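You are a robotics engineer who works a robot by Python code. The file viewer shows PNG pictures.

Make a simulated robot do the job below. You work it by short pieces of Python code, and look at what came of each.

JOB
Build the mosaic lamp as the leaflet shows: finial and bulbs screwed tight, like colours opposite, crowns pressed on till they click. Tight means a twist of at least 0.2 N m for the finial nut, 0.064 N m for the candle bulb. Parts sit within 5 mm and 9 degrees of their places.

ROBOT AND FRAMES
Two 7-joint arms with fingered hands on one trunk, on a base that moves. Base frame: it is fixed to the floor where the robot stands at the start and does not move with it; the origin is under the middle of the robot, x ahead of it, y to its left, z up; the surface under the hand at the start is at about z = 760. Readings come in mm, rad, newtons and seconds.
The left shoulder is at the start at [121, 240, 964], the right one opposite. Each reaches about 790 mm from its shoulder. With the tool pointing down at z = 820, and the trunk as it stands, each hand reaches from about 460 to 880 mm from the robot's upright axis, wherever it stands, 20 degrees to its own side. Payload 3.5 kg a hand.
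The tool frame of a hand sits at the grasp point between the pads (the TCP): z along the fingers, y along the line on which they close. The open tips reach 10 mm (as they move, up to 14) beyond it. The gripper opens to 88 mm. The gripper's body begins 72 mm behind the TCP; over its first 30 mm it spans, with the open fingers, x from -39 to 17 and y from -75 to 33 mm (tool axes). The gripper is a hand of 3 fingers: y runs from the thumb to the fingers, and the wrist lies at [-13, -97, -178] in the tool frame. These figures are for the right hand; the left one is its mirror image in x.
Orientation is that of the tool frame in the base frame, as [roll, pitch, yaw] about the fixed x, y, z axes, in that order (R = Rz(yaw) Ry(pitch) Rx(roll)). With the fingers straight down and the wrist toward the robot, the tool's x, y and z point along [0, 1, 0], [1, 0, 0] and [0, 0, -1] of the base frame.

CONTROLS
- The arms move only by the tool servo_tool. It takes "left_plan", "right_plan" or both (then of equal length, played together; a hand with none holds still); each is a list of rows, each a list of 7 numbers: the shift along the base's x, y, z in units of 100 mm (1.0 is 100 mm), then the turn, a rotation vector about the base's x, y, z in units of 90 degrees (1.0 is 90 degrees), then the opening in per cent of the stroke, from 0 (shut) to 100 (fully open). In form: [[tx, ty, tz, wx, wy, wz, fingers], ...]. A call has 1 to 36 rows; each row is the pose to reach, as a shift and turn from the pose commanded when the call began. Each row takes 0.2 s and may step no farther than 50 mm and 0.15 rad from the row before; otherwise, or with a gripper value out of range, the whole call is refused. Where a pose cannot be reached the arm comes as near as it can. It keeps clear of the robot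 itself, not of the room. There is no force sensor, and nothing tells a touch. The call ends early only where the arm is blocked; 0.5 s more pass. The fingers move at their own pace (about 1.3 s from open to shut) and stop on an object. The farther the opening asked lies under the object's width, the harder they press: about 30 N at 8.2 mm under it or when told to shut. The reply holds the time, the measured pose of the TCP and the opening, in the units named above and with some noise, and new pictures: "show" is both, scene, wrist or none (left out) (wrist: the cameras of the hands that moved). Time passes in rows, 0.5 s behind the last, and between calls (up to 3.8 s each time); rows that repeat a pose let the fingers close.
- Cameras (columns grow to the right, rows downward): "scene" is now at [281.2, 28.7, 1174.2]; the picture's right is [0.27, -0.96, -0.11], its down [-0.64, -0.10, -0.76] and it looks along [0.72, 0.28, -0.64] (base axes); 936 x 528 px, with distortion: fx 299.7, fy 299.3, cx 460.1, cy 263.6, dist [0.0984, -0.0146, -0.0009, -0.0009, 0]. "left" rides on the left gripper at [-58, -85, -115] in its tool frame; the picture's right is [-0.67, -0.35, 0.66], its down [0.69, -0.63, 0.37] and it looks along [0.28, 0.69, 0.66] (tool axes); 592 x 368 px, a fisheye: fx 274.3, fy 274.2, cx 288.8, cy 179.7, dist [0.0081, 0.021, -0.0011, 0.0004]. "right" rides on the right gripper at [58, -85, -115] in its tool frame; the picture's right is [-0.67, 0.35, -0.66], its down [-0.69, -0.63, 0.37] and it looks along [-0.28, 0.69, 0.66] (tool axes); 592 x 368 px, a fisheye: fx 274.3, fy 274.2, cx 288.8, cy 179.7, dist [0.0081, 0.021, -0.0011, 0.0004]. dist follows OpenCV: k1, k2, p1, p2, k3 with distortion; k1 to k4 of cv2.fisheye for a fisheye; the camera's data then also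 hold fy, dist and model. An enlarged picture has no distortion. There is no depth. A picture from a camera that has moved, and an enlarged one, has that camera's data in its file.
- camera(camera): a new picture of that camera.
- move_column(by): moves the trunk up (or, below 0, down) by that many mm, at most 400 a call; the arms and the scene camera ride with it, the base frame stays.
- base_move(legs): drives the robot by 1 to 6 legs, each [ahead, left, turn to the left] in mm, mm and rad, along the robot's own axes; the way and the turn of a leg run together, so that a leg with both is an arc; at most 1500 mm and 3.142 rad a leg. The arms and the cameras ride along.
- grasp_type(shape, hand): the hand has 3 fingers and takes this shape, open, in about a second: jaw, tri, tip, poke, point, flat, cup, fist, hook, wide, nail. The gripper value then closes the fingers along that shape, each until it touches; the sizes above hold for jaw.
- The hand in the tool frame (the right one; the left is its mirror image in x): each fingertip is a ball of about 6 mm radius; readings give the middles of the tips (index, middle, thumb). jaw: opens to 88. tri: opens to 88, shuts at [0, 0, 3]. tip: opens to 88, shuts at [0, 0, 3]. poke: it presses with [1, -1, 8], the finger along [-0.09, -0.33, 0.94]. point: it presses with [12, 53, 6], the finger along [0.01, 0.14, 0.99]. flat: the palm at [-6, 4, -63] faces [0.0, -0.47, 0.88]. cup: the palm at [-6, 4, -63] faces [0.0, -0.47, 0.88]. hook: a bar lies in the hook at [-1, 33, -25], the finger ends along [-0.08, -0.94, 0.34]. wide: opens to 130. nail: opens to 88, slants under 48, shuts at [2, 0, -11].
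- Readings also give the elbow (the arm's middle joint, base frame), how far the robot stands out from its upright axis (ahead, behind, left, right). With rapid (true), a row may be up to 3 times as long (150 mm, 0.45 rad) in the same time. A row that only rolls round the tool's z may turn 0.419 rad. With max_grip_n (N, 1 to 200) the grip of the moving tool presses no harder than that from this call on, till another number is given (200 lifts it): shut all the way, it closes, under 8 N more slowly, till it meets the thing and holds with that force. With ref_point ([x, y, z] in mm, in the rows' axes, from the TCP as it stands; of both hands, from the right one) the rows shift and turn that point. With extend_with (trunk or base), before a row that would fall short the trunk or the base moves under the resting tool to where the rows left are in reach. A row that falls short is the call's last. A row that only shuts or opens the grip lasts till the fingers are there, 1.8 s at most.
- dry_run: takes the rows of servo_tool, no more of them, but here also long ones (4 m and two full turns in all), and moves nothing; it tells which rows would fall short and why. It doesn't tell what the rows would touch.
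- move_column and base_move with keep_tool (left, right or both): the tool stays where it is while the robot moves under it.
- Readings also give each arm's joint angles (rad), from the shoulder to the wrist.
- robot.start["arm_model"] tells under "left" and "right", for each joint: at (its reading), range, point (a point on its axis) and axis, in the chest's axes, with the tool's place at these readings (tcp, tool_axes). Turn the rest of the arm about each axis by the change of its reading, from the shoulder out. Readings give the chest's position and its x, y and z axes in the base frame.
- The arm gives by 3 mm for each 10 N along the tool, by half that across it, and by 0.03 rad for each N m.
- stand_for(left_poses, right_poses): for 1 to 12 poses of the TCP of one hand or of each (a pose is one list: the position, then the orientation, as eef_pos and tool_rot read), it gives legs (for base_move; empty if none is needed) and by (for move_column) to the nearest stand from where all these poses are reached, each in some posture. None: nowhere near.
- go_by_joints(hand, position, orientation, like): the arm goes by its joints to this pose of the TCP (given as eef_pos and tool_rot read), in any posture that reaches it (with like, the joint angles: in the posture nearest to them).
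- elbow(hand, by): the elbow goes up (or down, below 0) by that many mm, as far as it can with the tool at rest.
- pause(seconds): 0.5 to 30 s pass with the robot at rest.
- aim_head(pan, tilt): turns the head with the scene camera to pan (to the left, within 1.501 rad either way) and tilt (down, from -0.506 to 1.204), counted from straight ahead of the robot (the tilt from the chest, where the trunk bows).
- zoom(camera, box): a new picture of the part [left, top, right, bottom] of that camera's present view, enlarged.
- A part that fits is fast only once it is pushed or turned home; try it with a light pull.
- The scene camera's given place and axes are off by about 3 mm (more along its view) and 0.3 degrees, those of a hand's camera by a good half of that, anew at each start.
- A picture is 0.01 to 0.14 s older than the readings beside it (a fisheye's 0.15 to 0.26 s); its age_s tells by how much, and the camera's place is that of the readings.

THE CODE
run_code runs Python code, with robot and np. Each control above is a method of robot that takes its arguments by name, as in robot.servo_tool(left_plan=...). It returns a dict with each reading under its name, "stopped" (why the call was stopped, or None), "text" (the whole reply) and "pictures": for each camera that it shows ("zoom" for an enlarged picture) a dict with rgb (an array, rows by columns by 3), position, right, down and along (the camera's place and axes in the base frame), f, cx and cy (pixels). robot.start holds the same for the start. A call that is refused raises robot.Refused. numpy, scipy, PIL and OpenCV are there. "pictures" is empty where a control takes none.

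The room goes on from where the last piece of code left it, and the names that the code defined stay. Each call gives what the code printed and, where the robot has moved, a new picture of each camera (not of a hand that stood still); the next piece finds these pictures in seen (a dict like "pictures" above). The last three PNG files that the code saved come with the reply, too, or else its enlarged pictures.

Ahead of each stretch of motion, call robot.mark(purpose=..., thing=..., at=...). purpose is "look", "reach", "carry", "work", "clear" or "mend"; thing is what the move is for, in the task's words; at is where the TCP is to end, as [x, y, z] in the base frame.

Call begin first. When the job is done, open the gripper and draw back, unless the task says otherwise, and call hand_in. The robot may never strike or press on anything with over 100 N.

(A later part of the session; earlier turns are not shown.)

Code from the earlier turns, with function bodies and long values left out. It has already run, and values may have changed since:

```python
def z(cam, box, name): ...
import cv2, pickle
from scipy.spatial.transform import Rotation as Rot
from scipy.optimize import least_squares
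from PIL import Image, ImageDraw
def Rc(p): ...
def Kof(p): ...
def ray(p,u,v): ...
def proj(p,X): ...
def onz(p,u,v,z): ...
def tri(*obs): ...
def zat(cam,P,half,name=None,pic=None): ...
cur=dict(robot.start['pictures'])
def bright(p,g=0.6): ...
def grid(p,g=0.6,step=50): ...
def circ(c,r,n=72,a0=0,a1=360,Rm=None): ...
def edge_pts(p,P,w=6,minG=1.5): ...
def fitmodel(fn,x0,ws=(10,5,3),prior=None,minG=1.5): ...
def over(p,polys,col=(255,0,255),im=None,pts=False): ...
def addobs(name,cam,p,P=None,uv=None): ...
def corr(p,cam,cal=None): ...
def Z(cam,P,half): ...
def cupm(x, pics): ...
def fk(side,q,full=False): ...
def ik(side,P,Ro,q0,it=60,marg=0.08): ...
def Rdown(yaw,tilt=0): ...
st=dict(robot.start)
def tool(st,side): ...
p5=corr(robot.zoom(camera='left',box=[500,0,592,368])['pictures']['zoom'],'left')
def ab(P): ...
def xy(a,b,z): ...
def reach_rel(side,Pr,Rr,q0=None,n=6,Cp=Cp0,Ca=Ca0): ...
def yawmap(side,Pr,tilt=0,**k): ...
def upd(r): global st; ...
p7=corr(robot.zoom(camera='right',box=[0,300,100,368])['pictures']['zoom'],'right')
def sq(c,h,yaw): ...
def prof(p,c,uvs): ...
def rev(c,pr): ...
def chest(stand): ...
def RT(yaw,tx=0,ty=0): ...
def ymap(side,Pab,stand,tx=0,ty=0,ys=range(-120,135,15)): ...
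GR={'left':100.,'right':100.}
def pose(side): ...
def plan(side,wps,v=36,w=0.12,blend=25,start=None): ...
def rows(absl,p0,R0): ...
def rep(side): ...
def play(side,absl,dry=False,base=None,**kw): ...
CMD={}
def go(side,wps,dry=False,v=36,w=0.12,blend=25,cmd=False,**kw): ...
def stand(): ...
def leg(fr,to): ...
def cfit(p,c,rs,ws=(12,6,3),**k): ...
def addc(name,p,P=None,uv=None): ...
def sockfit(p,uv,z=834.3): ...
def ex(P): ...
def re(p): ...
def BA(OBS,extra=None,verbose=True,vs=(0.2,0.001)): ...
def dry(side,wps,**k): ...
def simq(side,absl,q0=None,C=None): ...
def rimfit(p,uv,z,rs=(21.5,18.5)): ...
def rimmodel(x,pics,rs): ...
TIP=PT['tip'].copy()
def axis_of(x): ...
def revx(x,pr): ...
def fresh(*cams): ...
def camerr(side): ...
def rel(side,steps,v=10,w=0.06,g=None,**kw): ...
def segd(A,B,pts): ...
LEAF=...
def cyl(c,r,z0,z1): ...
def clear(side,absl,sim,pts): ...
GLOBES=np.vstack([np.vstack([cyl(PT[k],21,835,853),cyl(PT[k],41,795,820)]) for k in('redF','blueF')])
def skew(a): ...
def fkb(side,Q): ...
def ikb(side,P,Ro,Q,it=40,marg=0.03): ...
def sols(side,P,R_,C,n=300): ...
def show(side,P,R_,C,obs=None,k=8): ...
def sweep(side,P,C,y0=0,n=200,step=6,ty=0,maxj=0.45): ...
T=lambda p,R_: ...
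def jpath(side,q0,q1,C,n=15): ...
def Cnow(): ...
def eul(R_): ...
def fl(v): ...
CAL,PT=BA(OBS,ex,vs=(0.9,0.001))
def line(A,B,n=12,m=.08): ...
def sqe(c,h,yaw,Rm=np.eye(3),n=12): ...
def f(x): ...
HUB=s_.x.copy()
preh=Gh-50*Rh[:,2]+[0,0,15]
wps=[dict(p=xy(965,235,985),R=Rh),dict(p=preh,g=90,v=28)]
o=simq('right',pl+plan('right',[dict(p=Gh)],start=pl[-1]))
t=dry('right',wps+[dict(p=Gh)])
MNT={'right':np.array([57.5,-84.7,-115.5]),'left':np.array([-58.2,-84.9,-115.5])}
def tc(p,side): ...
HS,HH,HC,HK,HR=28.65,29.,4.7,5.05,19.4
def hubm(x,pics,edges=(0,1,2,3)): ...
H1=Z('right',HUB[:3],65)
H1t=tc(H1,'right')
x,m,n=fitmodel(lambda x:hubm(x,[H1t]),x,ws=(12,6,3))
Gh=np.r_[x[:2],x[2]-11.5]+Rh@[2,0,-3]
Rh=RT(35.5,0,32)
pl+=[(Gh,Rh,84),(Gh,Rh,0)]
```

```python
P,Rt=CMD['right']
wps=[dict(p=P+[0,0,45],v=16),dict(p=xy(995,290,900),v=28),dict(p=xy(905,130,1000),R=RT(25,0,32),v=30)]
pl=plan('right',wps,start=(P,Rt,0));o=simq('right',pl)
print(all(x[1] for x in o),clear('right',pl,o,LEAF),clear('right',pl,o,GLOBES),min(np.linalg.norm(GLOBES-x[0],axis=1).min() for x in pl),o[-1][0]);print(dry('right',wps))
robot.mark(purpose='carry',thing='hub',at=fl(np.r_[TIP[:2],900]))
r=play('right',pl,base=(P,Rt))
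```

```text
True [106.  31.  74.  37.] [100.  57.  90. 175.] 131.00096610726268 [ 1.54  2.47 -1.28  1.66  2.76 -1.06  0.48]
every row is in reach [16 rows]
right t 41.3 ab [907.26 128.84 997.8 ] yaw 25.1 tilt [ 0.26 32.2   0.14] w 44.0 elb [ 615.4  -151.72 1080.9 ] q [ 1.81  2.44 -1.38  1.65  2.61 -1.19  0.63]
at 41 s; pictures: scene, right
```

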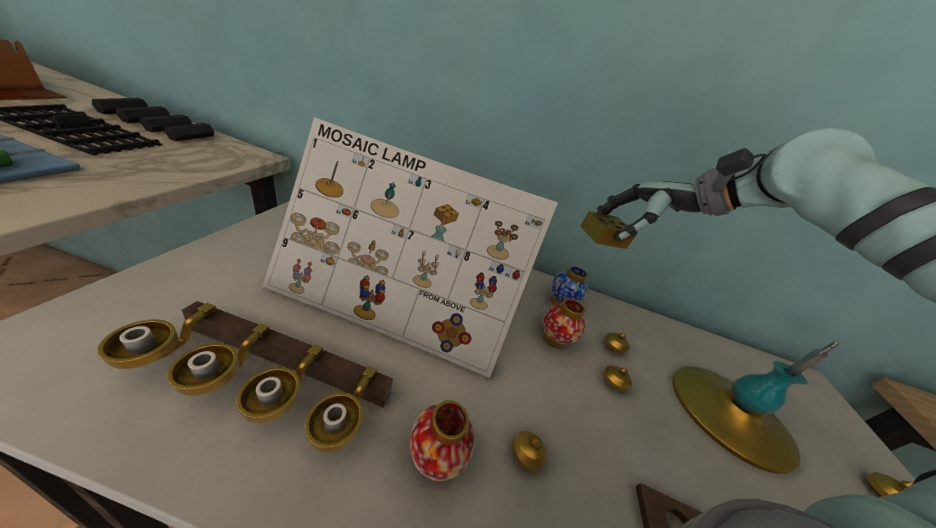

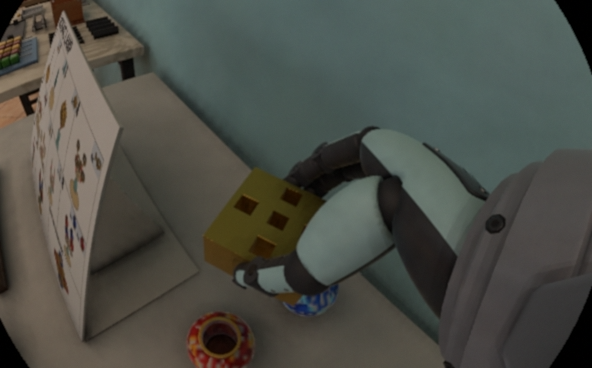

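```python
cur.update(seen)
LA=ab(TIP)[:2];CR=89.9
def cup(h,z): return (LA[0]+CR*np.cos(np.radians(h)),LA[1]+CR*np.sin(np.radians(h)),z)
def chain(side,stands,keys,q0,dp=45,dy=9):
    """keys: list of (a,b,z,yaw,ty,label); returns per stand list of failed labels"""
    Cs=[chest(s) for s in stands];Cp=np.array([c[0] for c in Cs]);Ca=np.array([c[1] for c in Cs]);N=len(stands)
    Q=np.tile(q0,(N,1));fails=[[] for _ in stands];log={}
    for k0,k1 in zip([keys[0]]+keys[:-1],keys):
        A_,B_=np.array(k0[:5],float),np.array(k1[:5],float);n=max(1,int(np.ceil(max(np.linalg.norm((A_-B_)[:3])/dp,np.abs(A_-B_)[3:].max()/dy))))
        bad=np.zeros(N,bool)
        for t in np.arange(1,n+1)/n:
            k=A_+t*(B_-A_);P=np.einsum('nji,nj->ni',Ca,xy(*k[:3])-Cp);Ro=Ca.transpose(0,2,1)@RT(k[3],0,k[4])
            Qn,ok,pts=ikb(side,P,Ro,Q,it=40 if k0 is k1 else 7,marg=0.04);bad|=~ok
            if k0 is not k1: bad|=np.abs(Qn-Q).max(1)>0.9
            Q=Qn
        log[k1[5]]=(Q.copy(),Cp+np.einsum('nij,nj->ni',Ca,pts[:,3]))
        for i in np.where(bad)[0]: fails[i].append(k1[5])
    return fails,log
def armkeys(spec):
    K=[]
    for i,(b,h,yp,yq) in enumerate(spec):
        K+=[(600,b-120,980,yp-20,0,'t%d'%i),(540,b,880,yp,0,'p%d'%i),(540,b,820,yp,0,'P%d'%i),(540,b,900,yp,0,'l%d'%i),(*cup(h,1000),yq,0,'q%d'%i),(*cup(h,930),yq,0,'Q%d'%i),(*cup(h,1000),yq,0,'u%d'%i)]
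    return K
K0=[(870,0,1000,15,32,'s'),(*LA,990,-1,32,'h'),(*LA,900,-1,32,'H'),(*LA,1000,-1,20,'hu')]
stands=[(200,b,h) for b in(-60,-20,20,60,100) for h in(20,30,40,50)]
q0=np.array(st['right_joint angles'])
for spec in ([(390,0,150,-30),(470,270,180,-90),(550,90,110,20),(630,180,80,80)],[(390,0,150,-30),(470,270,-20,70),(550,90,110,20),(630,180,-15,-15)]):
    fails,log=chain('right',stands,K0+armkeys(spec),q0);print(spec)
    for s_,f_ in zip(stands,fails): print('  ',s_,' '.join(f_))
```

```text
[(390, 0, 150, -30), (470, 270, 180, -90), (550, 90, 110, 20), (630, 180, 80, 80)]
   (200, -60, 20) s p0 P0 l0 t1 p1 P1 l1 q1 Q1 u1 t2 p2 P2 l2 q2 t3 p3 P3 l3 q3
   (200, -60, 30) t1 p1 P1 l1 q1 Q1 u1 t2 p2 P2 l2 q2 t3 p3 P3 l3 q3
   (200, -60, 40) h H hu p1 P1 l1 q1 t2 p2 P2 l2 q2 t3 p3 P3 l3 q3 u3
   (200, -60, 50) h H hu t0 p1 P1 l1 q1 Q1 u1 t2 p2 P2 l2 q2 t3 p3 P3 l3 q3 Q3 u3
   (200, -20, 20) t0 p0 P0 l0 q0 t1 p1 P1 l1 q1 t2 p2 P2 l2 q2 t3 p3 P3 l3 q3
   (200, -20, 30) p1 P1 l1 q1 Q1 u1 t2 p2 P2 l2 q2 Q2 u2 t3 p3 P3 l3 q3
   (200, -20, 40) h H hu p1 P1 l1 t2 p2 P2 l2 q2 t3 p3 P3 l3 q3 Q3 u3
   (200, -20, 50) h H hu t0 q1 Q1 u1 t2 t3 p3 P3 l3 q3 Q3 u3
   (200, 20, 20) p1 P1 l1 q1 Q1 u1 t2 p2 P2 l2 q2 t3 p3 P3 l3 q3
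   (200, 20, 30) p1 P1 l1 q1 Q1 u1 t2 p2 P2 l2 p3 P3 l3 q3 u3
   (200, 20, 40) h H hu t0 t2 p2 P2 l2 q2 t3 p3 P3 l3 q3 Q3 u3
   (200, 20, 50) h H hu t0 q1 Q1 u1 t2 q2 Q2 u2 q3 Q3 u3
   (200, 60, 20) p1 P1 l1 q1 Q1 u1 t2 p2 P2 l2 p3 P3 l3 q3 u3
   (200, 60, 30) t2 p2 P2 l2 q2 t3 p3 P3 l3 q3 Q3 u3
   (200, 60, 40) h H hu t0 q1 q2 t3 q3
   (200, 60, 50) s h H hu t0 q0 Q0 t1 q1 Q1 u1 t2 p2 P2 l2 q2 t3 p3 P3 l3 q3 Q3 u3
   (200, 100, 20) p1 P1 l1 q1 u1 t2 p3 P3 l3 q3 Q3 u3
   (200, 100, 30) t2 p2 P2 l2 q2 t3 p3 P3 l3 q3 Q3 u3
   (200, 100, 40) h H hu t0 t1 q1 Q2 u2 q3 Q3 u3
   (200, 100, 50) s h H hu t0 q0 Q0 u0 t1 p1 q1 u1 t2 p2 P2 l2 q2 t3 p3 P3 l3 q3 Q3 u3
[(390, 0, 150, -30), (470, 270, -20, 70), (550, 90, 110, 20), (630, 180, -15, -15)]
   (200, -60, 20) s p0 P0 l0 t1 p1 P1 l1 q1 t2 p2 P2 l2 q2 t3 p3 P3 l3 q3
   (200, -60, 30) t1 p1 P1 l1 q1 p2 P2 l2 q2 t3 p3 P3 l3 q3
   (200, -60, 40) h H hu t1 p1 P1 l1 q1 p2 P2 l2 t3 p3 P3 l3 q3 Q3
   (200, -60, 50) h H hu t0 t1 p1 l1 q1 Q1 u1 t2 p2 P2 l2 q2 Q2 u2 t3 p3 P3 l3 q3 Q3 u3
   (200, -20, 20) t0 p0 P0 l0 q0 t1 p1 P1 l1 q1 t2 p2 P2 l2 q2 t3 p3 P3 l3 q3
   (200, -20, 30) t1 p1 P1 l1 q1 p2 P2 l2 q2 Q2 u2 t3 p3 P3 l3 q3
   (200, -20, 40) h H hu t1 p1 P1 l1 q1 u1 t3 p3 P3 l3 q3 Q3 u3
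   (200, -20, 50) h H hu t0 t1 p1 P1 l1 q1 u1 t2 p2 P2 l2 q2 t3 p3 P3 l3 q3 Q3 u3
   (200, 20, 20) t1 p1 P1 l1 q1 u1 p2 P2 l2 q2 t3 p3 P3 l3 q3
   (200, 20, 30) t1 p1 P1 l1 p2 P2 l2 t3 p3 P3 l3 q3
   (200, 20, 40) h H hu t0 t1 p1 q1 u1 t2 t3 p3 P3 l3 q3 Q3 u3
   (200, 20, 50) h H hu t0 t1 p1 P1 l1 q1 Q1 u1 t2 p2 P2 l2 q2 t3 p3 P3 l3 q3 Q3 u3
   (200, 60, 20) t1 p1 P1 l1 q1 Q1 u1 t2 p2 P2 l2 t3 p3 P3 l3 q3
   (200, 60, 30) t1 p1 q1 u1 t2 t3 p3 P3 l3 q3 Q3 u3
   (200, 60, 40) h H hu t0 t1 p1 q1 Q1 u1 t2 t3 p3 P3 l3 q3 Q3 u3
   (200, 60, 50) s h H hu t0 q0 Q0 t1 p1 P1 l1 q1 Q1 u1 t2 p2 P2 l2 q2 t3 p3 P3 l3 q3 Q3 u3
   (200, 100, 20) t1 p1 q1 Q1 u1 t2 t3 p3 P3 l3 q3
   (200, 100, 30) t1 p1 q1 u1 t2 t3 p3 P3 l3 q3 Q3 u3
   (200, 100, 40) h H hu t0 t1 p1 q1 Q1 u1 t2 Q2 u2 t3 p3 P3 l3 q3 Q3 u3
   (200, 100, 50) s h H hu t0 q0 Q0 u0 t1 p1 P1 l1 q1 Q1 u1 t2 p2 P2 l2 q2 t3 p3 P3 l3 q3 Q3 u3
at 41 s; pictures: none, as the robot has not moved
```

```python
stands=[(200,b,h) for b in(-180,-130,-80,-30) for h in(-30,-20,-10,0)]
fr,_=chain('right',stands,[(*LA,1010,-1,32,'s')]+K0[1:],np.array([2.0,1.5,-1.0,1.2,2.4,-1.6,1.2]))
qL=np.array(st['left_joint angles'])
def one(b,h,yp,yq):
    K=[(620,150,1060,0,0,'s'),(540,b,900,yp,0,'p'),(540,b,820,yp,0,'P'),(540,b,900,yp,0,'l'),(680,100,1000,(yp+yq)/2,0,'m'),(*cup(h,990),yq,0,'q'),(*cup(h,930),yq,0,'Q')]
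    f_,_=chain('left',stands,K,qL,dp=60,dy=12);return [''.join(c for c in f if c!='s') or '-' for f in f_]
opts=[(390,270,210,-60),(390,270,240,-30),(390,270,-90,0),(390,270,-45,45),(470,0,150,-30),(470,0,180,0),(550,90,90,0),(550,90,60,-30),(630,180,20,20),(630,180,45,45)]
res=[one(*o) for o in opts]
print(' '*26,*[('%d/%d'%(o[1],o[2])).ljust(7) for o in opts])
for i,s_ in enumerate(stands): print(str(s_).ljust(17),''.join(fr[i]).ljust(8),*[r_[i].ljust(7) for r_ in res])
```

```text
270/210 270/240 270/-90 270/-45 0/150   0/180   90/90   90/60   180/20  180/45 
(200, -180, -30)  hu       pPlmqQ  pPlmqQ  pPlmq   pPlmqQ  pPlmq   pPlmqQ  -       -       pPlmqQ  pPlqQ  
(200, -180, -20)           pPlmqQ  pPlmqQ  pPlmqQ  plqQ    pPlmqQ  pPlmqQ  -       -       pPlqQ   qQ     
(200, -180, -10)           pPlmqQ  pPlmqQ  pPlmqQ  lqQ     pPlmqQ  pPlmqQ  qQ      -       qQ      qQ     
(200, -180, 0)             pPlmqQ  pPlmqQ  pPlmqQ  qQ      pPlmqQ  pPlmqQ  qQ      qQ      qQ      qQ     
(200, -130, -30)           pPlmq   pPlmqQ  pPlmqQ  plqQ    pPlmq   pPlmq   mq      -       pl      mqQ    
(200, -130, -20)           pPlmqQ  pPlmqQ  pPlmqQ  plqQ    pPlmqQ  pPlmqQ  m       -       qQ      mqQ    
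(200, -130, -10)           pPlmqQ  pPlmqQ  pPlmqQ  qQ      pPlmqQ  pPlmqQ  mqQ     qQ      qQ      qQ     
(200, -130, 0)             pPlmqQ  pPlmqQ  pPlmqQ  qQ      pPlmqQ  pPlmqQ  qQ      qQ      qQ      qQ     
(200, -80, -30)            pPlmqQ  pPlmqQ  pPlmqQ  plqQ    pPlmqQ  pPlmqQ  mq      -       qQ      mqQ    
(200, -80, -20)            pPlmqQ  pPlmqQ  pPlmqQ  qQ      pPlmqQ  pPlmqQ  mqQ     -       qQ      mqQ    
(200, -80, -10)            pPlmqQ  pPlmqQ  pPlmqQ  qQ      pPlmqQ  pPlmqQ  mqQ     qQ      qQ      mqQ    
(200, -80, 0)              pPlmqQ  pPlmqQ  pPlmqQ  qQ      pPlmqQ  pPlmqQ  mqQ     qQ      qQ      mqQ    
(200, -30, -30)            pPlmqQ  pPlmqQ  pPlmqQ  plmqQ   pPlmqQ  pPlmqQ  pmq     m       mqQ     mqQ    
(200, -30, -20)            pPlmqQ  pPlmqQ  pPlmqQ  mqQ     pPlmqQ  pPlmqQ  mqQ     mqQ     qQ      mqQ    
(200, -30, -10)            pPlmqQ  pPlmqQ  pPlmqQ  qQ      pPlmqQ  pPlmqQ  mqQ     qQ      qQ      mqQ    
(200, -30, 0)              pPlmqQ  pPlmqQ  pPlmqQ  qQ      pPlmqQ  pPlmqQ  mqQ     mqQ     mqQ     mqQ
at 41 s; pictures: none, as the robot has not moved
```

```python
im=Image.fromarray((255*np.clip(p7['rgb']/110.,0,1)**0.7).astype(np.uint8)).crop((0,150,340,592)).resize((680,884),Image.LANCZOS)
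grid(im).save('l1.png')
im=Image.fromarray((255*np.clip(p5['rgb']/110.,0,1)**0.7).astype(np.uint8)).crop((470,320,592,480)).resize((610,800),Image.LANCZOS)
grid(im).save('l2.png')
```

```text
at 41 s; pictures: l1.png, l2.png
```

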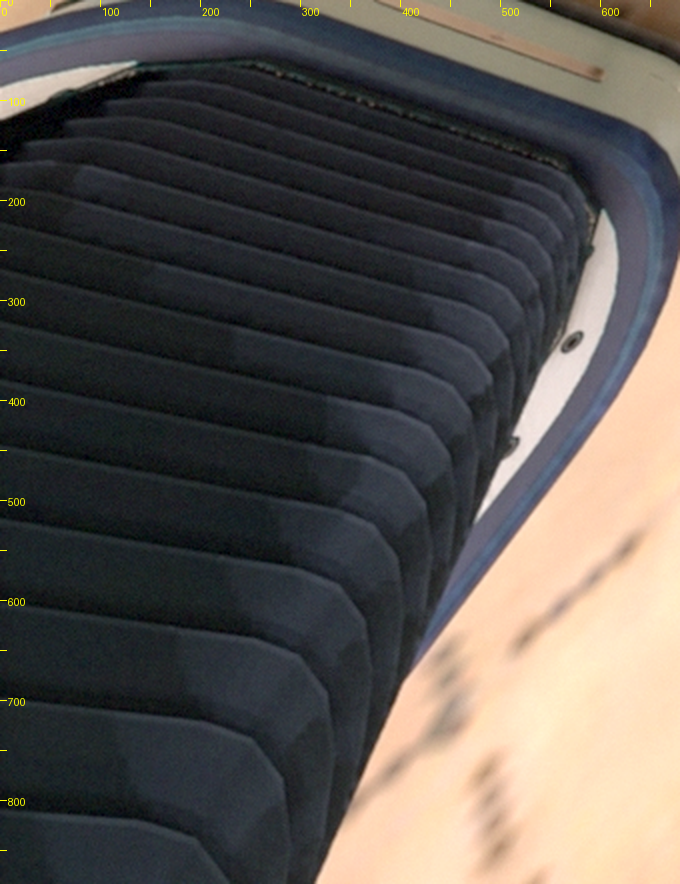

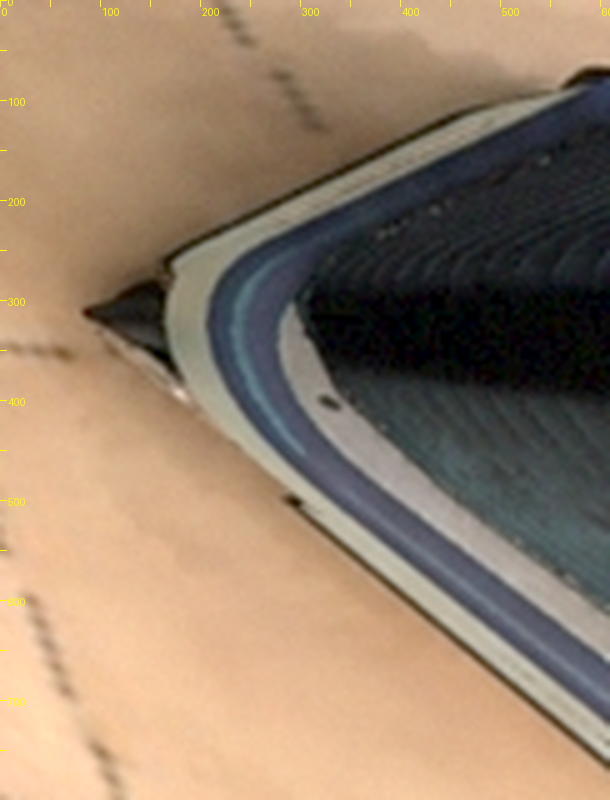

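```python
pp7=corr({k:v for k,v in p7.items()},'right',np.zeros(6))
U=lambda u,v:(u/2,150+v/2)
Ls=[(195,82),(160,98),(125,117),(90,138),(55,162)];Rs=[(535,178),(520,200),(505,223),(487,247),(470,275)]
for a_,b_ in zip(Ls,Rs):
    s_=least_squares(lambda x:np.r_[proj(pp7,[x[0],x[2],x[1]])[0]-U(*a_),proj(pp7,[x[0],-x[2],x[1]])[0]-U(*b_)],[200,300,80]);print(s_.x,s_.fun)
up=[(470,275),(450,305),(437,338),(418,372),(395,410),(365,455),(335,505),(300,565),(255,637),(200,720),(130,820)]
for w_ in (65,55):
    o=[]
    for uv in up:
        o_,d_=ray(pp7,*U(*uv));X=o_+d_*(-w_-o_[1])/d_[1];o.append(X[[0,2]])
    print(w_,np.round(np.array(o)).tolist())
```

```text
[377.5  870.24  28.42] [ 0.91 -2.83 -1.02  3.16]
[383.84 901.13  26.57] [ 0.7  -2.23 -0.78  2.51]
[384.52 911.78  26.42] [ 0.59 -1.95 -0.67  2.21]
[385.27 922.31  25.94] [ 0.46 -1.57 -0.52  1.78]
[376.95 904.5   28.38] [ 0.25 -0.88 -0.28  1.  ]
65 [[243.0, 485.0], [243.0, 510.0], [253.0, 560.0], [256.0, 590.0], [258.0, 615.0], [257.0, 636.0], [259.0, 662.0], [262.0, 691.0], [263.0, 716.0], [262.0, 737.0], [259.0, 753.0]]
55 [[279.0, 599.0], [280.0, 620.0], [288.0, 662.0], [290.0, 687.0], [292.0, 708.0], [291.0, 725.0], [293.0, 747.0], [295.0, 772.0], [296.0, 792.0], [295.0, 809.0], [293.0, 823.0]]
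at 41 s; pictures: none, as the robot has not moved
```

```python
AST=(192,62,30)
def drive(to,**kw):
    s0=stand();t0=st['time'];Cb=Cnow()
    r=upd(robot.base_move(legs=[leg(s0,to)],**kw));print(stand(),round(st['time']-t0,1))
    for sd in('left','right'): CMD[sd]=pose(sd);rep(sd)
    return r
r=drive(AST)
```

```text
[192.78  57.56  30.04] 1.7
left t 43.0 ab [ 362.67  591.92 1085.  ] yaw 29.9 tilt [ 0.21  0.   -0.  ] w 87.6 elb [  73.47  595.14 1055.8 ] q [ 0.15  1.82  1.19  1.91  2.63 -2.28  1.44]
right t 43.0 ab [ 852.69 -222.93  999.7 ] yaw 0.2 tilt [ 0.21 32.09  0.11] w 43.6 elb [ 474.39 -354.76 1077.9 ] q [ 1.81  2.44 -1.38  1.65  2.61 -1.19  0.63]
at 43 s; pictures: scene, right, left
```

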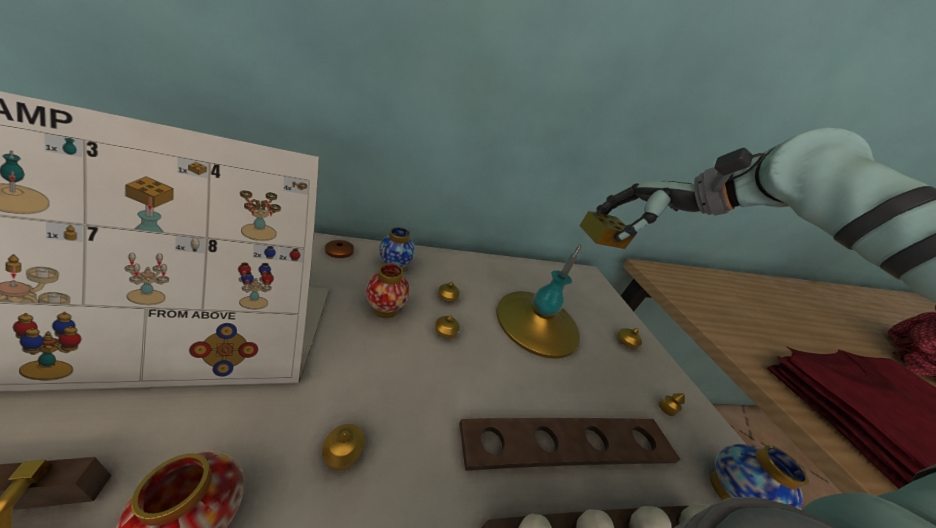

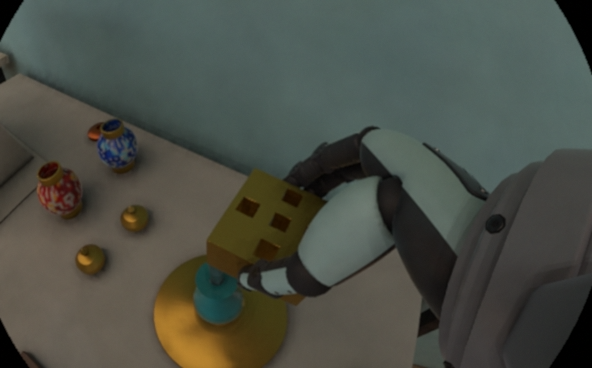

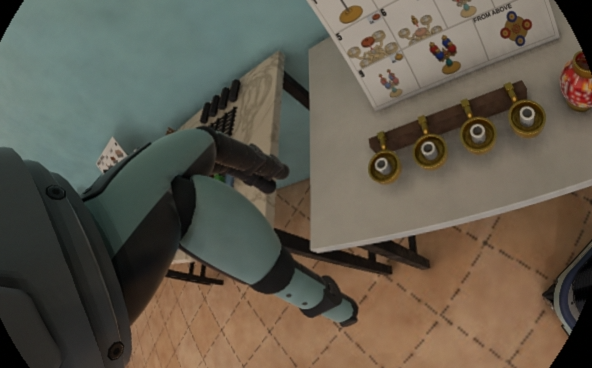

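```python
cur.update(seen);print(camerr('right'))
P,Rt=pose('right');hc=P-Rt@[2,0,-3]+[0,0,11.5]
H2=Z('right',hc,75);H3=Z('scene',hc-[0,-10,40],42);L2=Z('right',np.r_[TIP[:2],860],40)
def masked(p,polys,occ):
    """keep the parts of the polylines whose pixels are outside the polygon occ"""
    o=[]
    for P_ in polys:
        uv=proj(p,P_);k=np.array([cv2.pointPolygonTest(np.array(occ,np.float32),(float(u),float(v)),False)<0 for u,v in uv])
        if k.sum()>2:o.append(k)
        else:o.append(None)
    return o
x,m,n=fitmodel(lambda x:hubm(x,[H2]),[*hc,13.3,0,0],ws=(20,12,6,3));print(ab(x[:3]),x[3]-13.28,np.degrees(x[4:]),m,n)
over(H2,[l_ for p,l_ in hubm(x,[H2])]).save('l1.png');over(H3,[l_ for p,l_ in hubm(x,[H3])]+[[PT['tip']]]).save('l2.png')
over(L2,[circ(np.r_[PT['tip'][:2],883.3],19.9),[PT['tip']]]).save('l3.png')
```

```text
[  56.93  -83.81 -113.43]
[ 853.95 -224.07 1006.05] 0.9704482054162717 [3.2 0.3] 0.47246122101746474 147
at 43 s; pictures: l1.png, l2.png, l3.png
```

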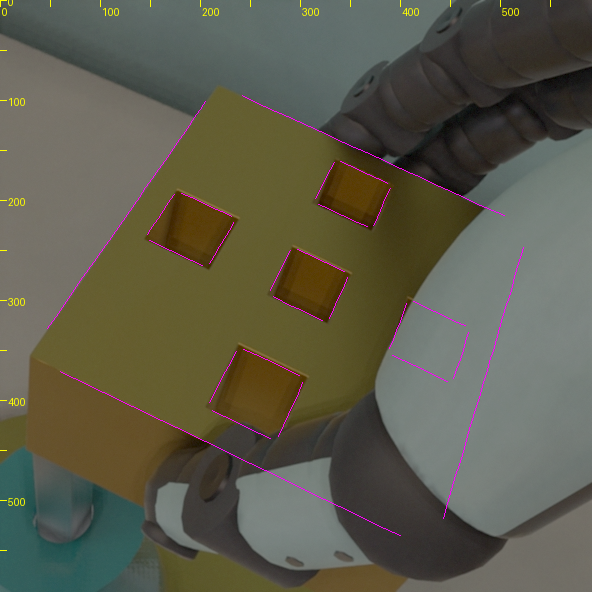

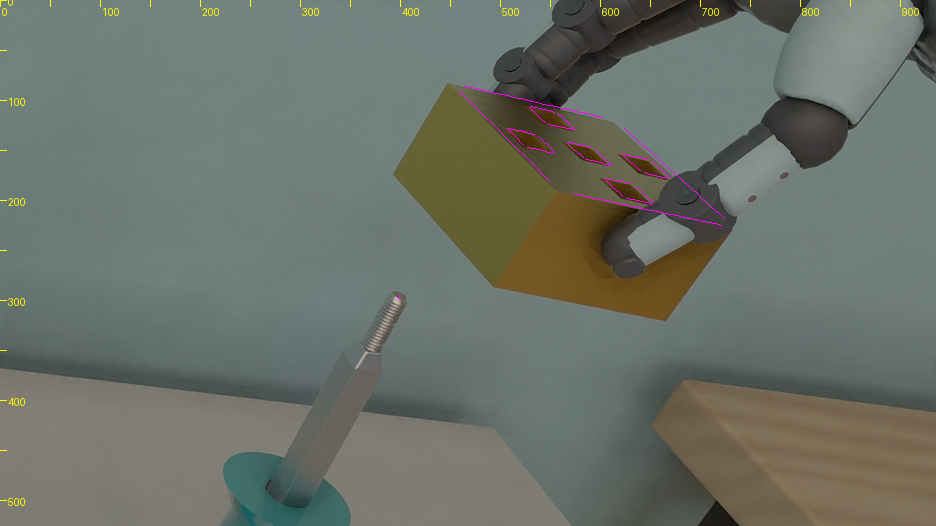

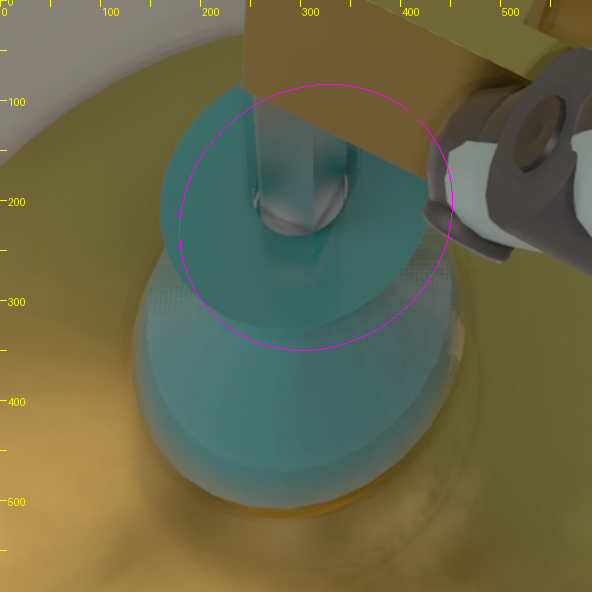

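```python
def vrim(p,z=883.3,c0=None,a0=0,a1=360,ws=(25,12,6,3)):
    c0=PT['tip'][:2] if c0 is None else c0
    x,m,n=fitmodel(lambda x:[(p,circ([x[0],x[1],z],19.9,a0=a0,a1=a1,n=50))],c0[:2],ws=ws);return np.r_[x,z],m,n
v,m,n=vrim(L2,a0=60,a1=250);print('before',ab(v),m,n)
upd(robot.pause(seconds=0.5));rep('right');fresh('right','scene');print(camerr('right'))
H2=Z('right',hc,75);H3=Z('scene',hc-[0,-10,40],42);L2=Z('right',np.r_[TIP[:2],860],40)
v,m,n=vrim(L2,a0=60,a1=250);print('after',ab(v),m,n)
x,m,n=fitmodel(lambda x:hubm(x,[H2]),x,ws=(12,6,3));print(ab(x[:3]),x[3]-13.28,np.degrees(x[4:]),m,n)
over(L2,[circ(v,19.9)]).save('l3.png');over(H3,[l_ for p,l_ in hubm(x,[H3])]+[circ(PT['tip'],2)]).save('l2.png')
```

```text
before [ 850.79 -184.08  883.3 ] 0.2640133672614074 47
right t 43.5 ab [ 854.25 -223.71  998.5 ] yaw 0.2 tilt [ 0.21 32.09  0.11] w 43.6 elb [ 474.39 -354.76 1077.9 ] q [ 1.81  2.44 -1.38  1.65  2.61 -1.19  0.63]
[  57.8   -86.31 -115.82]
after [ 849.12 -186.13  883.3 ] 0.42310832210358523 44
[ 852.63 -225.13 1007.14] 1.1587938764736982 [3.34 0.52] 0.44413300376231846 145
at 44 s; pictures: scene, l3.png, l2.png
```

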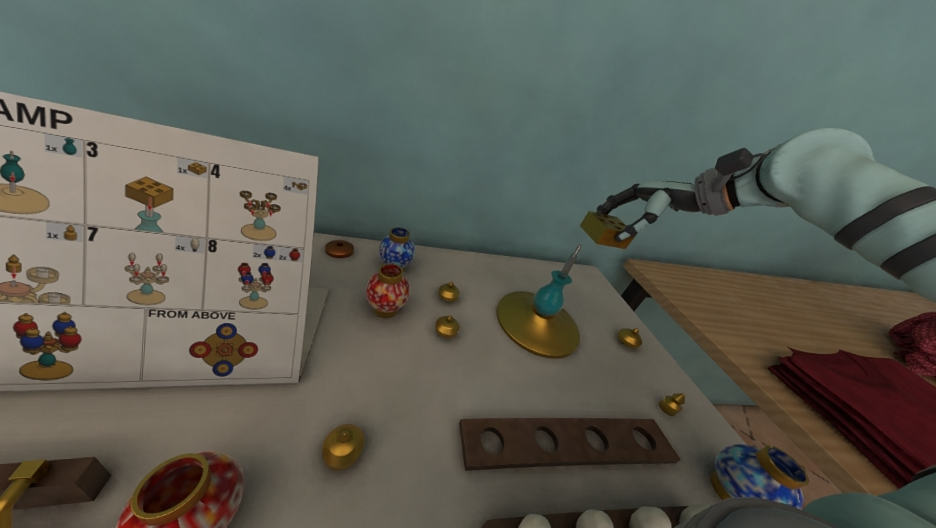

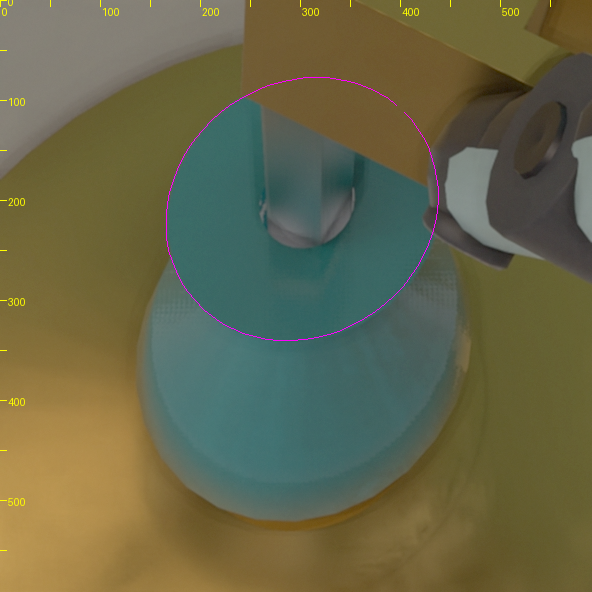

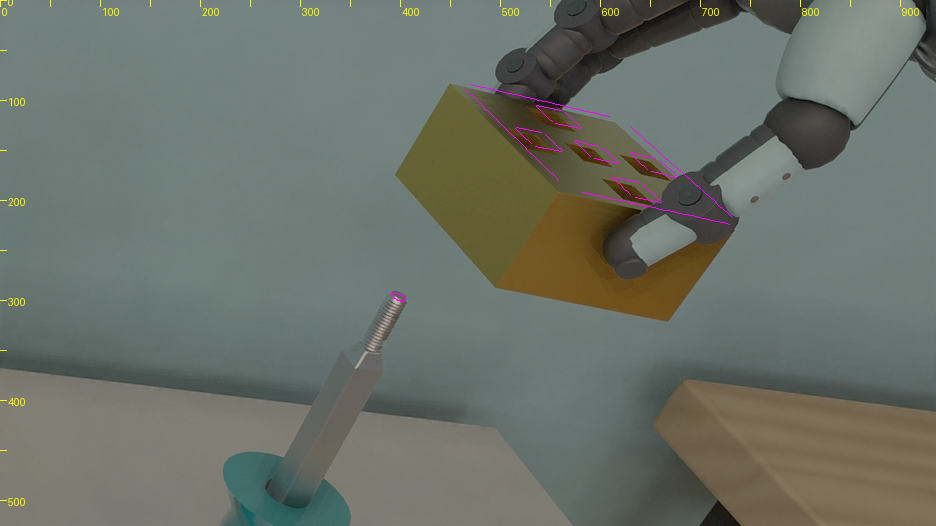

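```python
LAMP=np.r_[(PT['tip'][:2]+PT['basetop'][:2])/2,0];LYAW=13.28-0.5;ZV=883.3
def rodlines(p,z0=900,z1=932,c=None):
    c=LAMP if c is None else c
    cs=sq([c[0],c[1],0],4.5,LYAW)[:4];d=c[:2]-p['position'][:2];s=cs[:,:2]@np.array([-d[1],d[0]])
    return [line(np.r_[cs[i,:2],z0],np.r_[cs[i,:2],z1],20) for i in(s.argmin(),s.argmax())]
def hubR(x): return Rot.from_rotvec([x[4],x[5],0]).as_matrix()@Rot.from_euler('z',x[3],degrees=True).as_matrix()
def hubside(x,p):
    Rm=hubR(x);c=np.array(x[:3]);t=sq([0,0,0],HS,0)[:4]@Rm.T+c;b=t-HH*Rm[:,2];o=[]
    for i in range(4):
        j=(i+1)%4;nrm=(t[i]+t[j])/2-c
        if nrm@(p['position']-(t[i]+t[j])/2)>0: o+=[line(b[i],b[j],20),line(t[i],b[i]),line(t[j],b[j])]
    return o
def jm(x):
    dh,ds=x[6:9],x[9:12]
    o=[(p,l_-dh) for p,l_ in hubm(x,[H2])]+[(L2,circ(LAMP+[0,0,ZV],19.9,a0=60,a1=250,n=60)-dh)]
    o+=[(H3,l_-ds) for p,l_ in hubm(x,[H3])[:4]]+[(H3,l_-ds) for l_ in hubside(x,H3)+rodlines(H3)+[circ(LAMP+[0,0,ZV],19.9,a0=20,a1=140,n=30)]]
    return o
dv=LAMP[:2]-v[:2]
x0=np.r_[x[:2]+dv,x[2]-1,x[3:],dv,-1,0,0,0]
xj,m,n=fitmodel(jm,x0,ws=(10,6,3),prior=[50]*6+[1]*3+[.5]*3);print(ab(xj[:3]),xj[3]-13.28,np.degrees(xj[4:6]),xj[6:],m,n)
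bot=xj[:3]-HH*hubR(xj)[:,2];print('bottom',ab(bot),'lamp',ab(LAMP))
over(H3,[l_ for p,l_ in jm(xj) if p is H3]).save('l2.png')
```

```text
[ 854.99 -225.53 1000.54] 0.9174461292275442 [3.72 0.41] [ 2.13 -0.02 -6.12  9.38 -5.14 -7.81] 0.49394868467886166 420
bottom [ 855.22 -223.64  971.6 ] lamp [ 849.53 -188.4     0.  ]
at 44 s; pictures: l2.png
```

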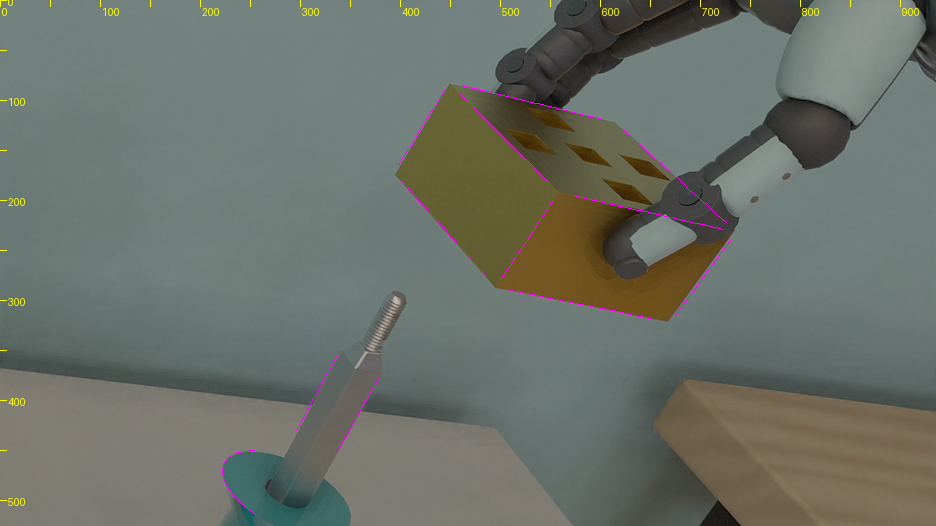

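```python
def fit2(fn,x0,prior,ws=(10,6,3),sig=0.12,minG=1.2,xp=None,verbose=False):
    x=np.array(x0,float);xp=x.copy() if xp is None else np.array(xp,float);prior=np.array(prior,float)
    for w in ws:
        M=fn(x);E=[edge_pts(p,P,w,minG) for p,P in M]
        sc=[((P-p['position'])@p['along']/p['f'])[ok] for (p,P),(e,n,ok) in zip(M,E)]
        wt=np.concatenate([np.full(ok.sum(),1/np.sqrt(max(len(ok),4)/3.)) for (e,n,ok) in E])/sig;sc=np.concatenate(sc)
        def raw(y): return np.concatenate([(((proj(p,P)-e)*n).sum(1))[ok] for (p,P),(e,n,ok) in zip(fn(y),E)])
        for it in range(3):
            r0=raw(x);c=max(w/(3+it*2),0.8);rw=1/np.sqrt(1+(r0/c)**2)
            s=least_squares(lambda y:np.r_[raw(y)*sc*wt*rw,(y-xp)/prior],x,x_scale=np.minimum(prior,1),max_nfev=8);x=s.x
    r0=raw(x);sd=np.sqrt(np.diag(np.linalg.pinv(s.jac.T@s.jac)))
    return x,float(np.median(np.abs(r0))),sd
def jm2(x):
    global HS,HH,HR
    HS,HH,HR=x[12:15];return jm(x)
x0=np.r_[x[:2]+dv,x[2]-1,x[3:],0,0,0,0,0,0,28.65,29,19.4]
xs=x0.copy();xs[6:8]=dv;xs[8]=-1
xj,m,sd=fit2(jm2,xs,[50]*3+[10,.2,.2]+[1.2]*3+[.6]*3+[.3,.6,.3],xp=x0);print(ab(xj[:3]),xj[3]-13.28,np.degrees(xj[4:6]),xj[6:],m,sd)
bot=xj[:3]-HH*hubR(xj)[:,2];print('bottom',ab(bot),'lamp',ab(LAMP))
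over(H3,[l_ for p,l_ in jm2(xj) if p is H3]).save('l2.png');over(H2,[l_ for p,l_ in jm2(xj) if p is H2]).save('l1.png')
```

```text
[ 854.88 -225.43 1004.05] 1.0734249503079365 [3.55 0.43] [ 1.5  -0.05 -1.96 -0.54 -0.14 -0.85 28.91 29.91 19.28] 0.17226820890971245 [0.3  0.18 0.23 0.07 0.   0.   0.25 0.23 0.34 0.45 0.22 0.32 0.05 0.08 0.05]
bottom [ 855.08 -223.58  974.2 ] lamp [ 849.53 -188.4     0.  ]
at 44 s; pictures: l2.png, l1.png
```

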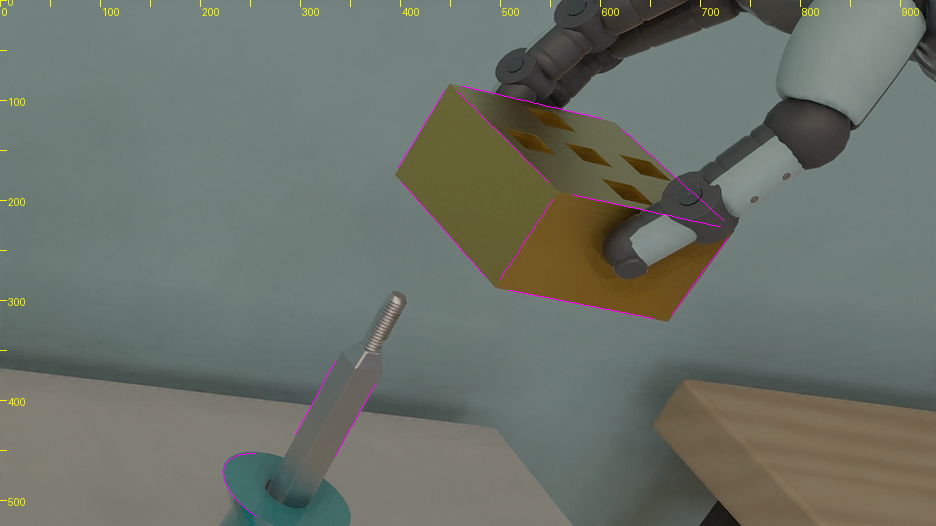

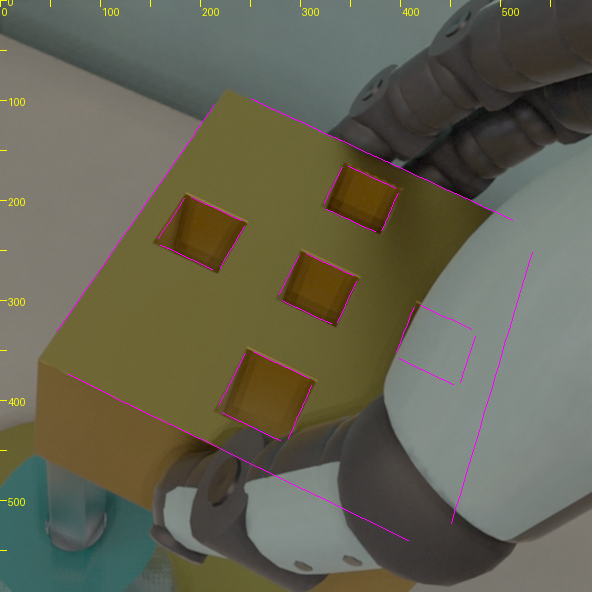

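```python
HS,HH,HR=28.95,29.95,19.4
def moveobj(side,Pobj,Robj,tg,v=12,w=0.06,off=None,**kw):
    """move the held thing (point Pobj, attitude Robj, as measured) through targets tg=[(P,R,extra)]"""
    p0,R0=CMD[side];wps=[];off=np.zeros(3) if off is None else off
    for t in tg:
        dR=t[1]@Robj.T;wp=dict(p=np.array(t[0])+off+dR@(p0-Pobj-off),R=dR@R0)
        if len(t)>2: wp.update(t[2])
        wps.append(wp)
    return go(side,wps,v=v,w=w,cmd=True,**kw)
Rl=Rot.from_euler('z',LYAW,degrees=True).as_matrix()
robot.mark(purpose='carry',thing='hub',at=fl(np.r_[LAMP[:2],905]))
r=moveobj('right',bot,hubR(xj),[(LAMP+[0,0,968],Rl),(LAMP+[0,0,962],Rl,dict(v=5)),(LAMP+[0,0,962],Rl,dict(n=1))])
```

```text
right t 45.9 ab [ 847.62 -187.83  986.9 ] yaw -1.2 tilt [ 0.78 29.05  0.38] w 43.7 elb [ 468.26 -351.15 1093.  ] q [ 1.73  2.45 -1.31  1.81  2.46 -1.08  0.77]
at 46 s; pictures: scene, right
```

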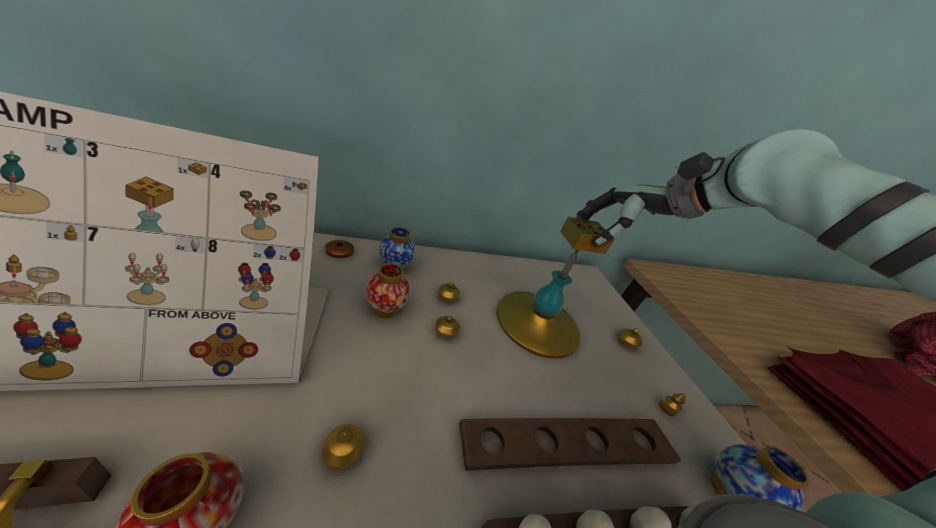

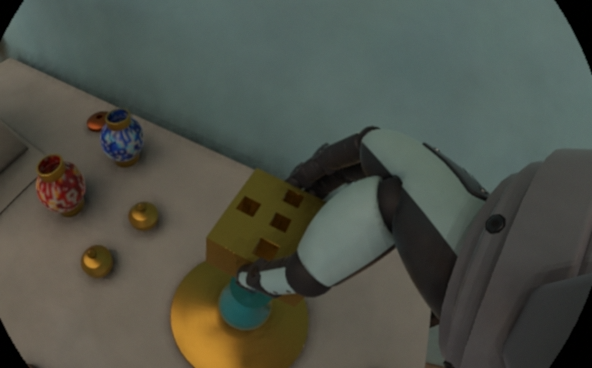

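```python
cur.update(seen);print(camerr('right'))
hc=LAMP+[0,0,992]
H2=Z('right',hc,75);H3=Z('scene',hc-[0,0,45],42);L2=Z('right',np.r_[TIP[:2],850],45)
def jm(x):
    dh,ds=x[6:9],x[9:12]
    o=[(p,l_-dh) for p,l_ in hubm(x,[H2],edges=(0,1,3))[:-4]]
    o+=[(H3,l_-ds) for p,l_ in hubm(x,[H3])[:4]]+[(H3,l_-ds) for l_ in hubside(x,H3)+rodlines(H3)+[circ(LAMP+[0,0,ZV],19.9,a0=20,a1=140,n=30)]]
    return o
x0=np.r_[hc,LYAW,0,0,np.zeros(6)]
xj,m,sd=fit2(jm,x0,[50]*3+[10,.2,.2]+[1.2]*3+[.6]*3,ws=(16,10,6,3));print(ab(xj[:3]),xj[3]-13.28,np.degrees(xj[4:6]),xj[6:],m,sd)
bot=xj[:3]-HH*hubR(xj)[:,2];print('bottom',ab(bot),'lamp',ab(LAMP))
over(H3,[l_ for p,l_ in jm(xj) if p is H3]).save('l2.png');over(H2,[l_ for p,l_ in jm(xj) if p is H2]).save('l1.png')
over(L2,[circ(LAMP+[0,0,ZV]-xj[6:9],19.9),circ(LAMP+[0,0,768]-xj[6:9],87.7)]).save('l3.png')
```

```text
[  57.48  -83.83 -114.17]
[ 850.16 -188.72  992.  ] -2.0659369958552496 [0.36 1.03] [ 0.46  0.28 -0.93 -0.63  0.11 -0.73] 0.19174088175991227 [0.54 0.26 0.33 0.07 0.   0.   0.54 0.27 0.37 0.42 0.21 0.3 ]
bottom [ 849.67 -188.42  962.05] lamp [ 849.53 -188.4     0.  ]
at 46 s; pictures: l2.png, l1.png, l3.png
```

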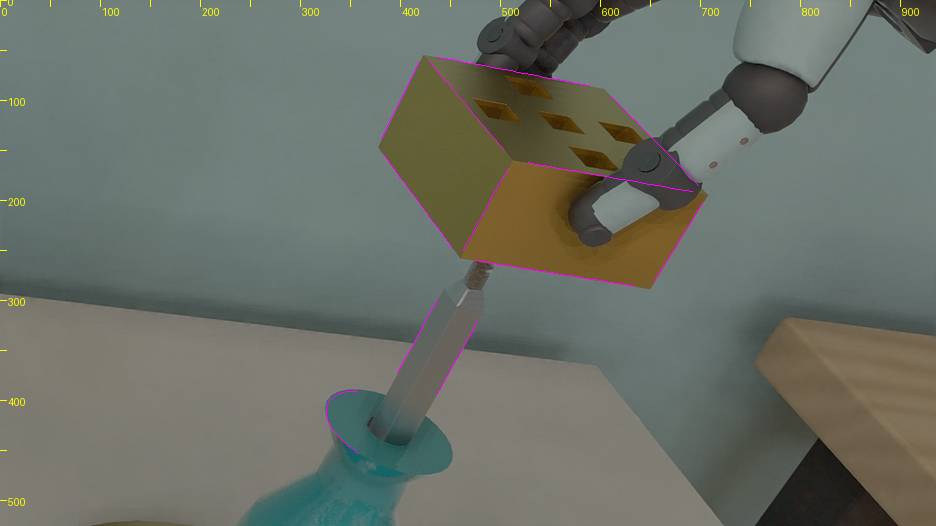

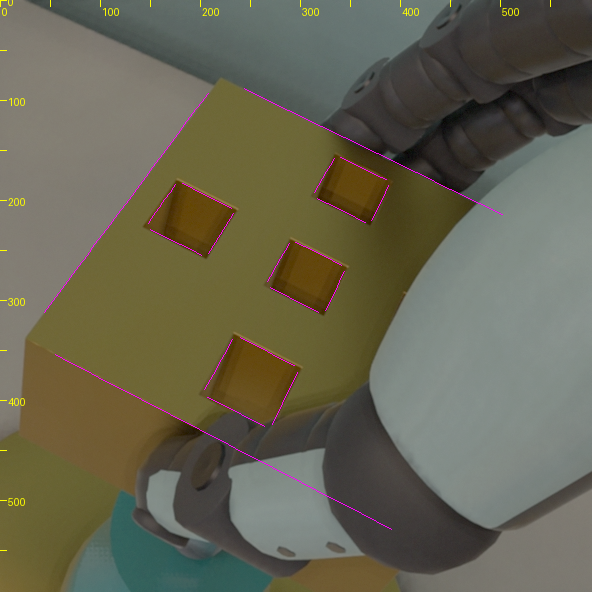

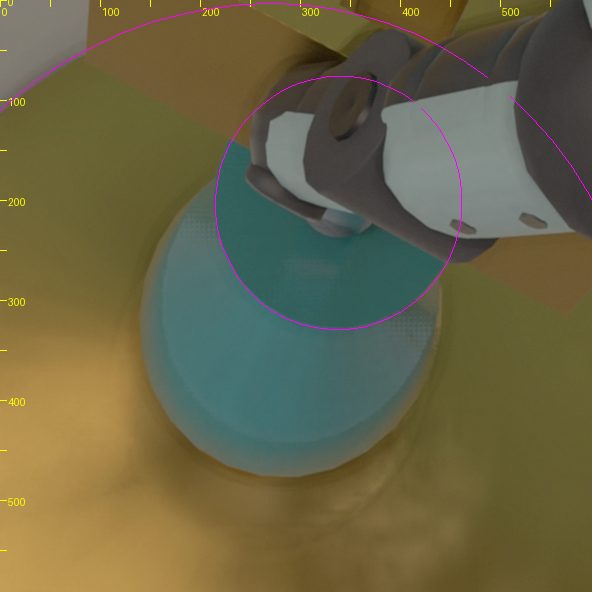

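```python
r=moveobj('right',bot,hubR(xj),[(LAMP+[0,0,955],Rl,dict(v=5)),(LAMP+[0,0,922],Rl,dict(v=6))])
cur.update(r['pictures']);fresh('right','scene')
hc=LAMP+[0,0,952]
H2=Z('right',hc,75);H3=Z('scene',hc-[0,0,30],42)
def jm(x):
    dh,ds=x[6:9],x[9:12]
    o=[(p,l_-dh) for p,l_ in hubm(x,[H2],edges=(0,1,3))[:-4]]
    o+=[(H3,l_-ds) for p,l_ in hubm(x,[H3])[:4]]+[(H3,l_-ds) for l_ in hubside(x,H3)+[circ(LAMP+[0,0,ZV],19.9,a0=90,a1=270,n=30)]]
    return o
x0=np.r_[hc,LYAW,0,0,np.zeros(6)]
xj,m,sd=fit2(jm,x0,[50]*3+[10,.2,.2]+[1.2]*3+[.6]*3,ws=(16,10,6,3));print(ab(xj[:3]),xj[3]-13.28,np.degrees(xj[4:6]),xj[6:],m)
bot=xj[:3]-HH*hubR(xj)[:,2];print('bottom',ab(bot),'lamp',ab(LAMP))
over(H3,[l_ for p,l_ in jm(xj) if p is H3]).save('l2.png');over(H2,[l_ for p,l_ in jm(xj) if p is H2]).save('l1.png')
```

```text
right t 48.1 ab [ 847.7  -186.62  945.4 ] yaw 0.2 tilt [-0.32 28.48 -0.15] w 43.6 elb [ 467.5  -354.37 1085.6 ] q [ 1.75  2.46 -1.44  1.87  2.4  -0.93  0.66]
[ 848.62 -189.23  950.09] 1.3723120489775944 [ 0.6  -0.73] [ 0.68 -1.2  -1.01 -1.28 -0.34 -0.89] 0.22170551513275027
bottom [ 849.06 -189.01  920.15] lamp [ 849.53 -188.4     0.  ]
at 48 s; pictures: scene, right, l2.png, l1.png
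```

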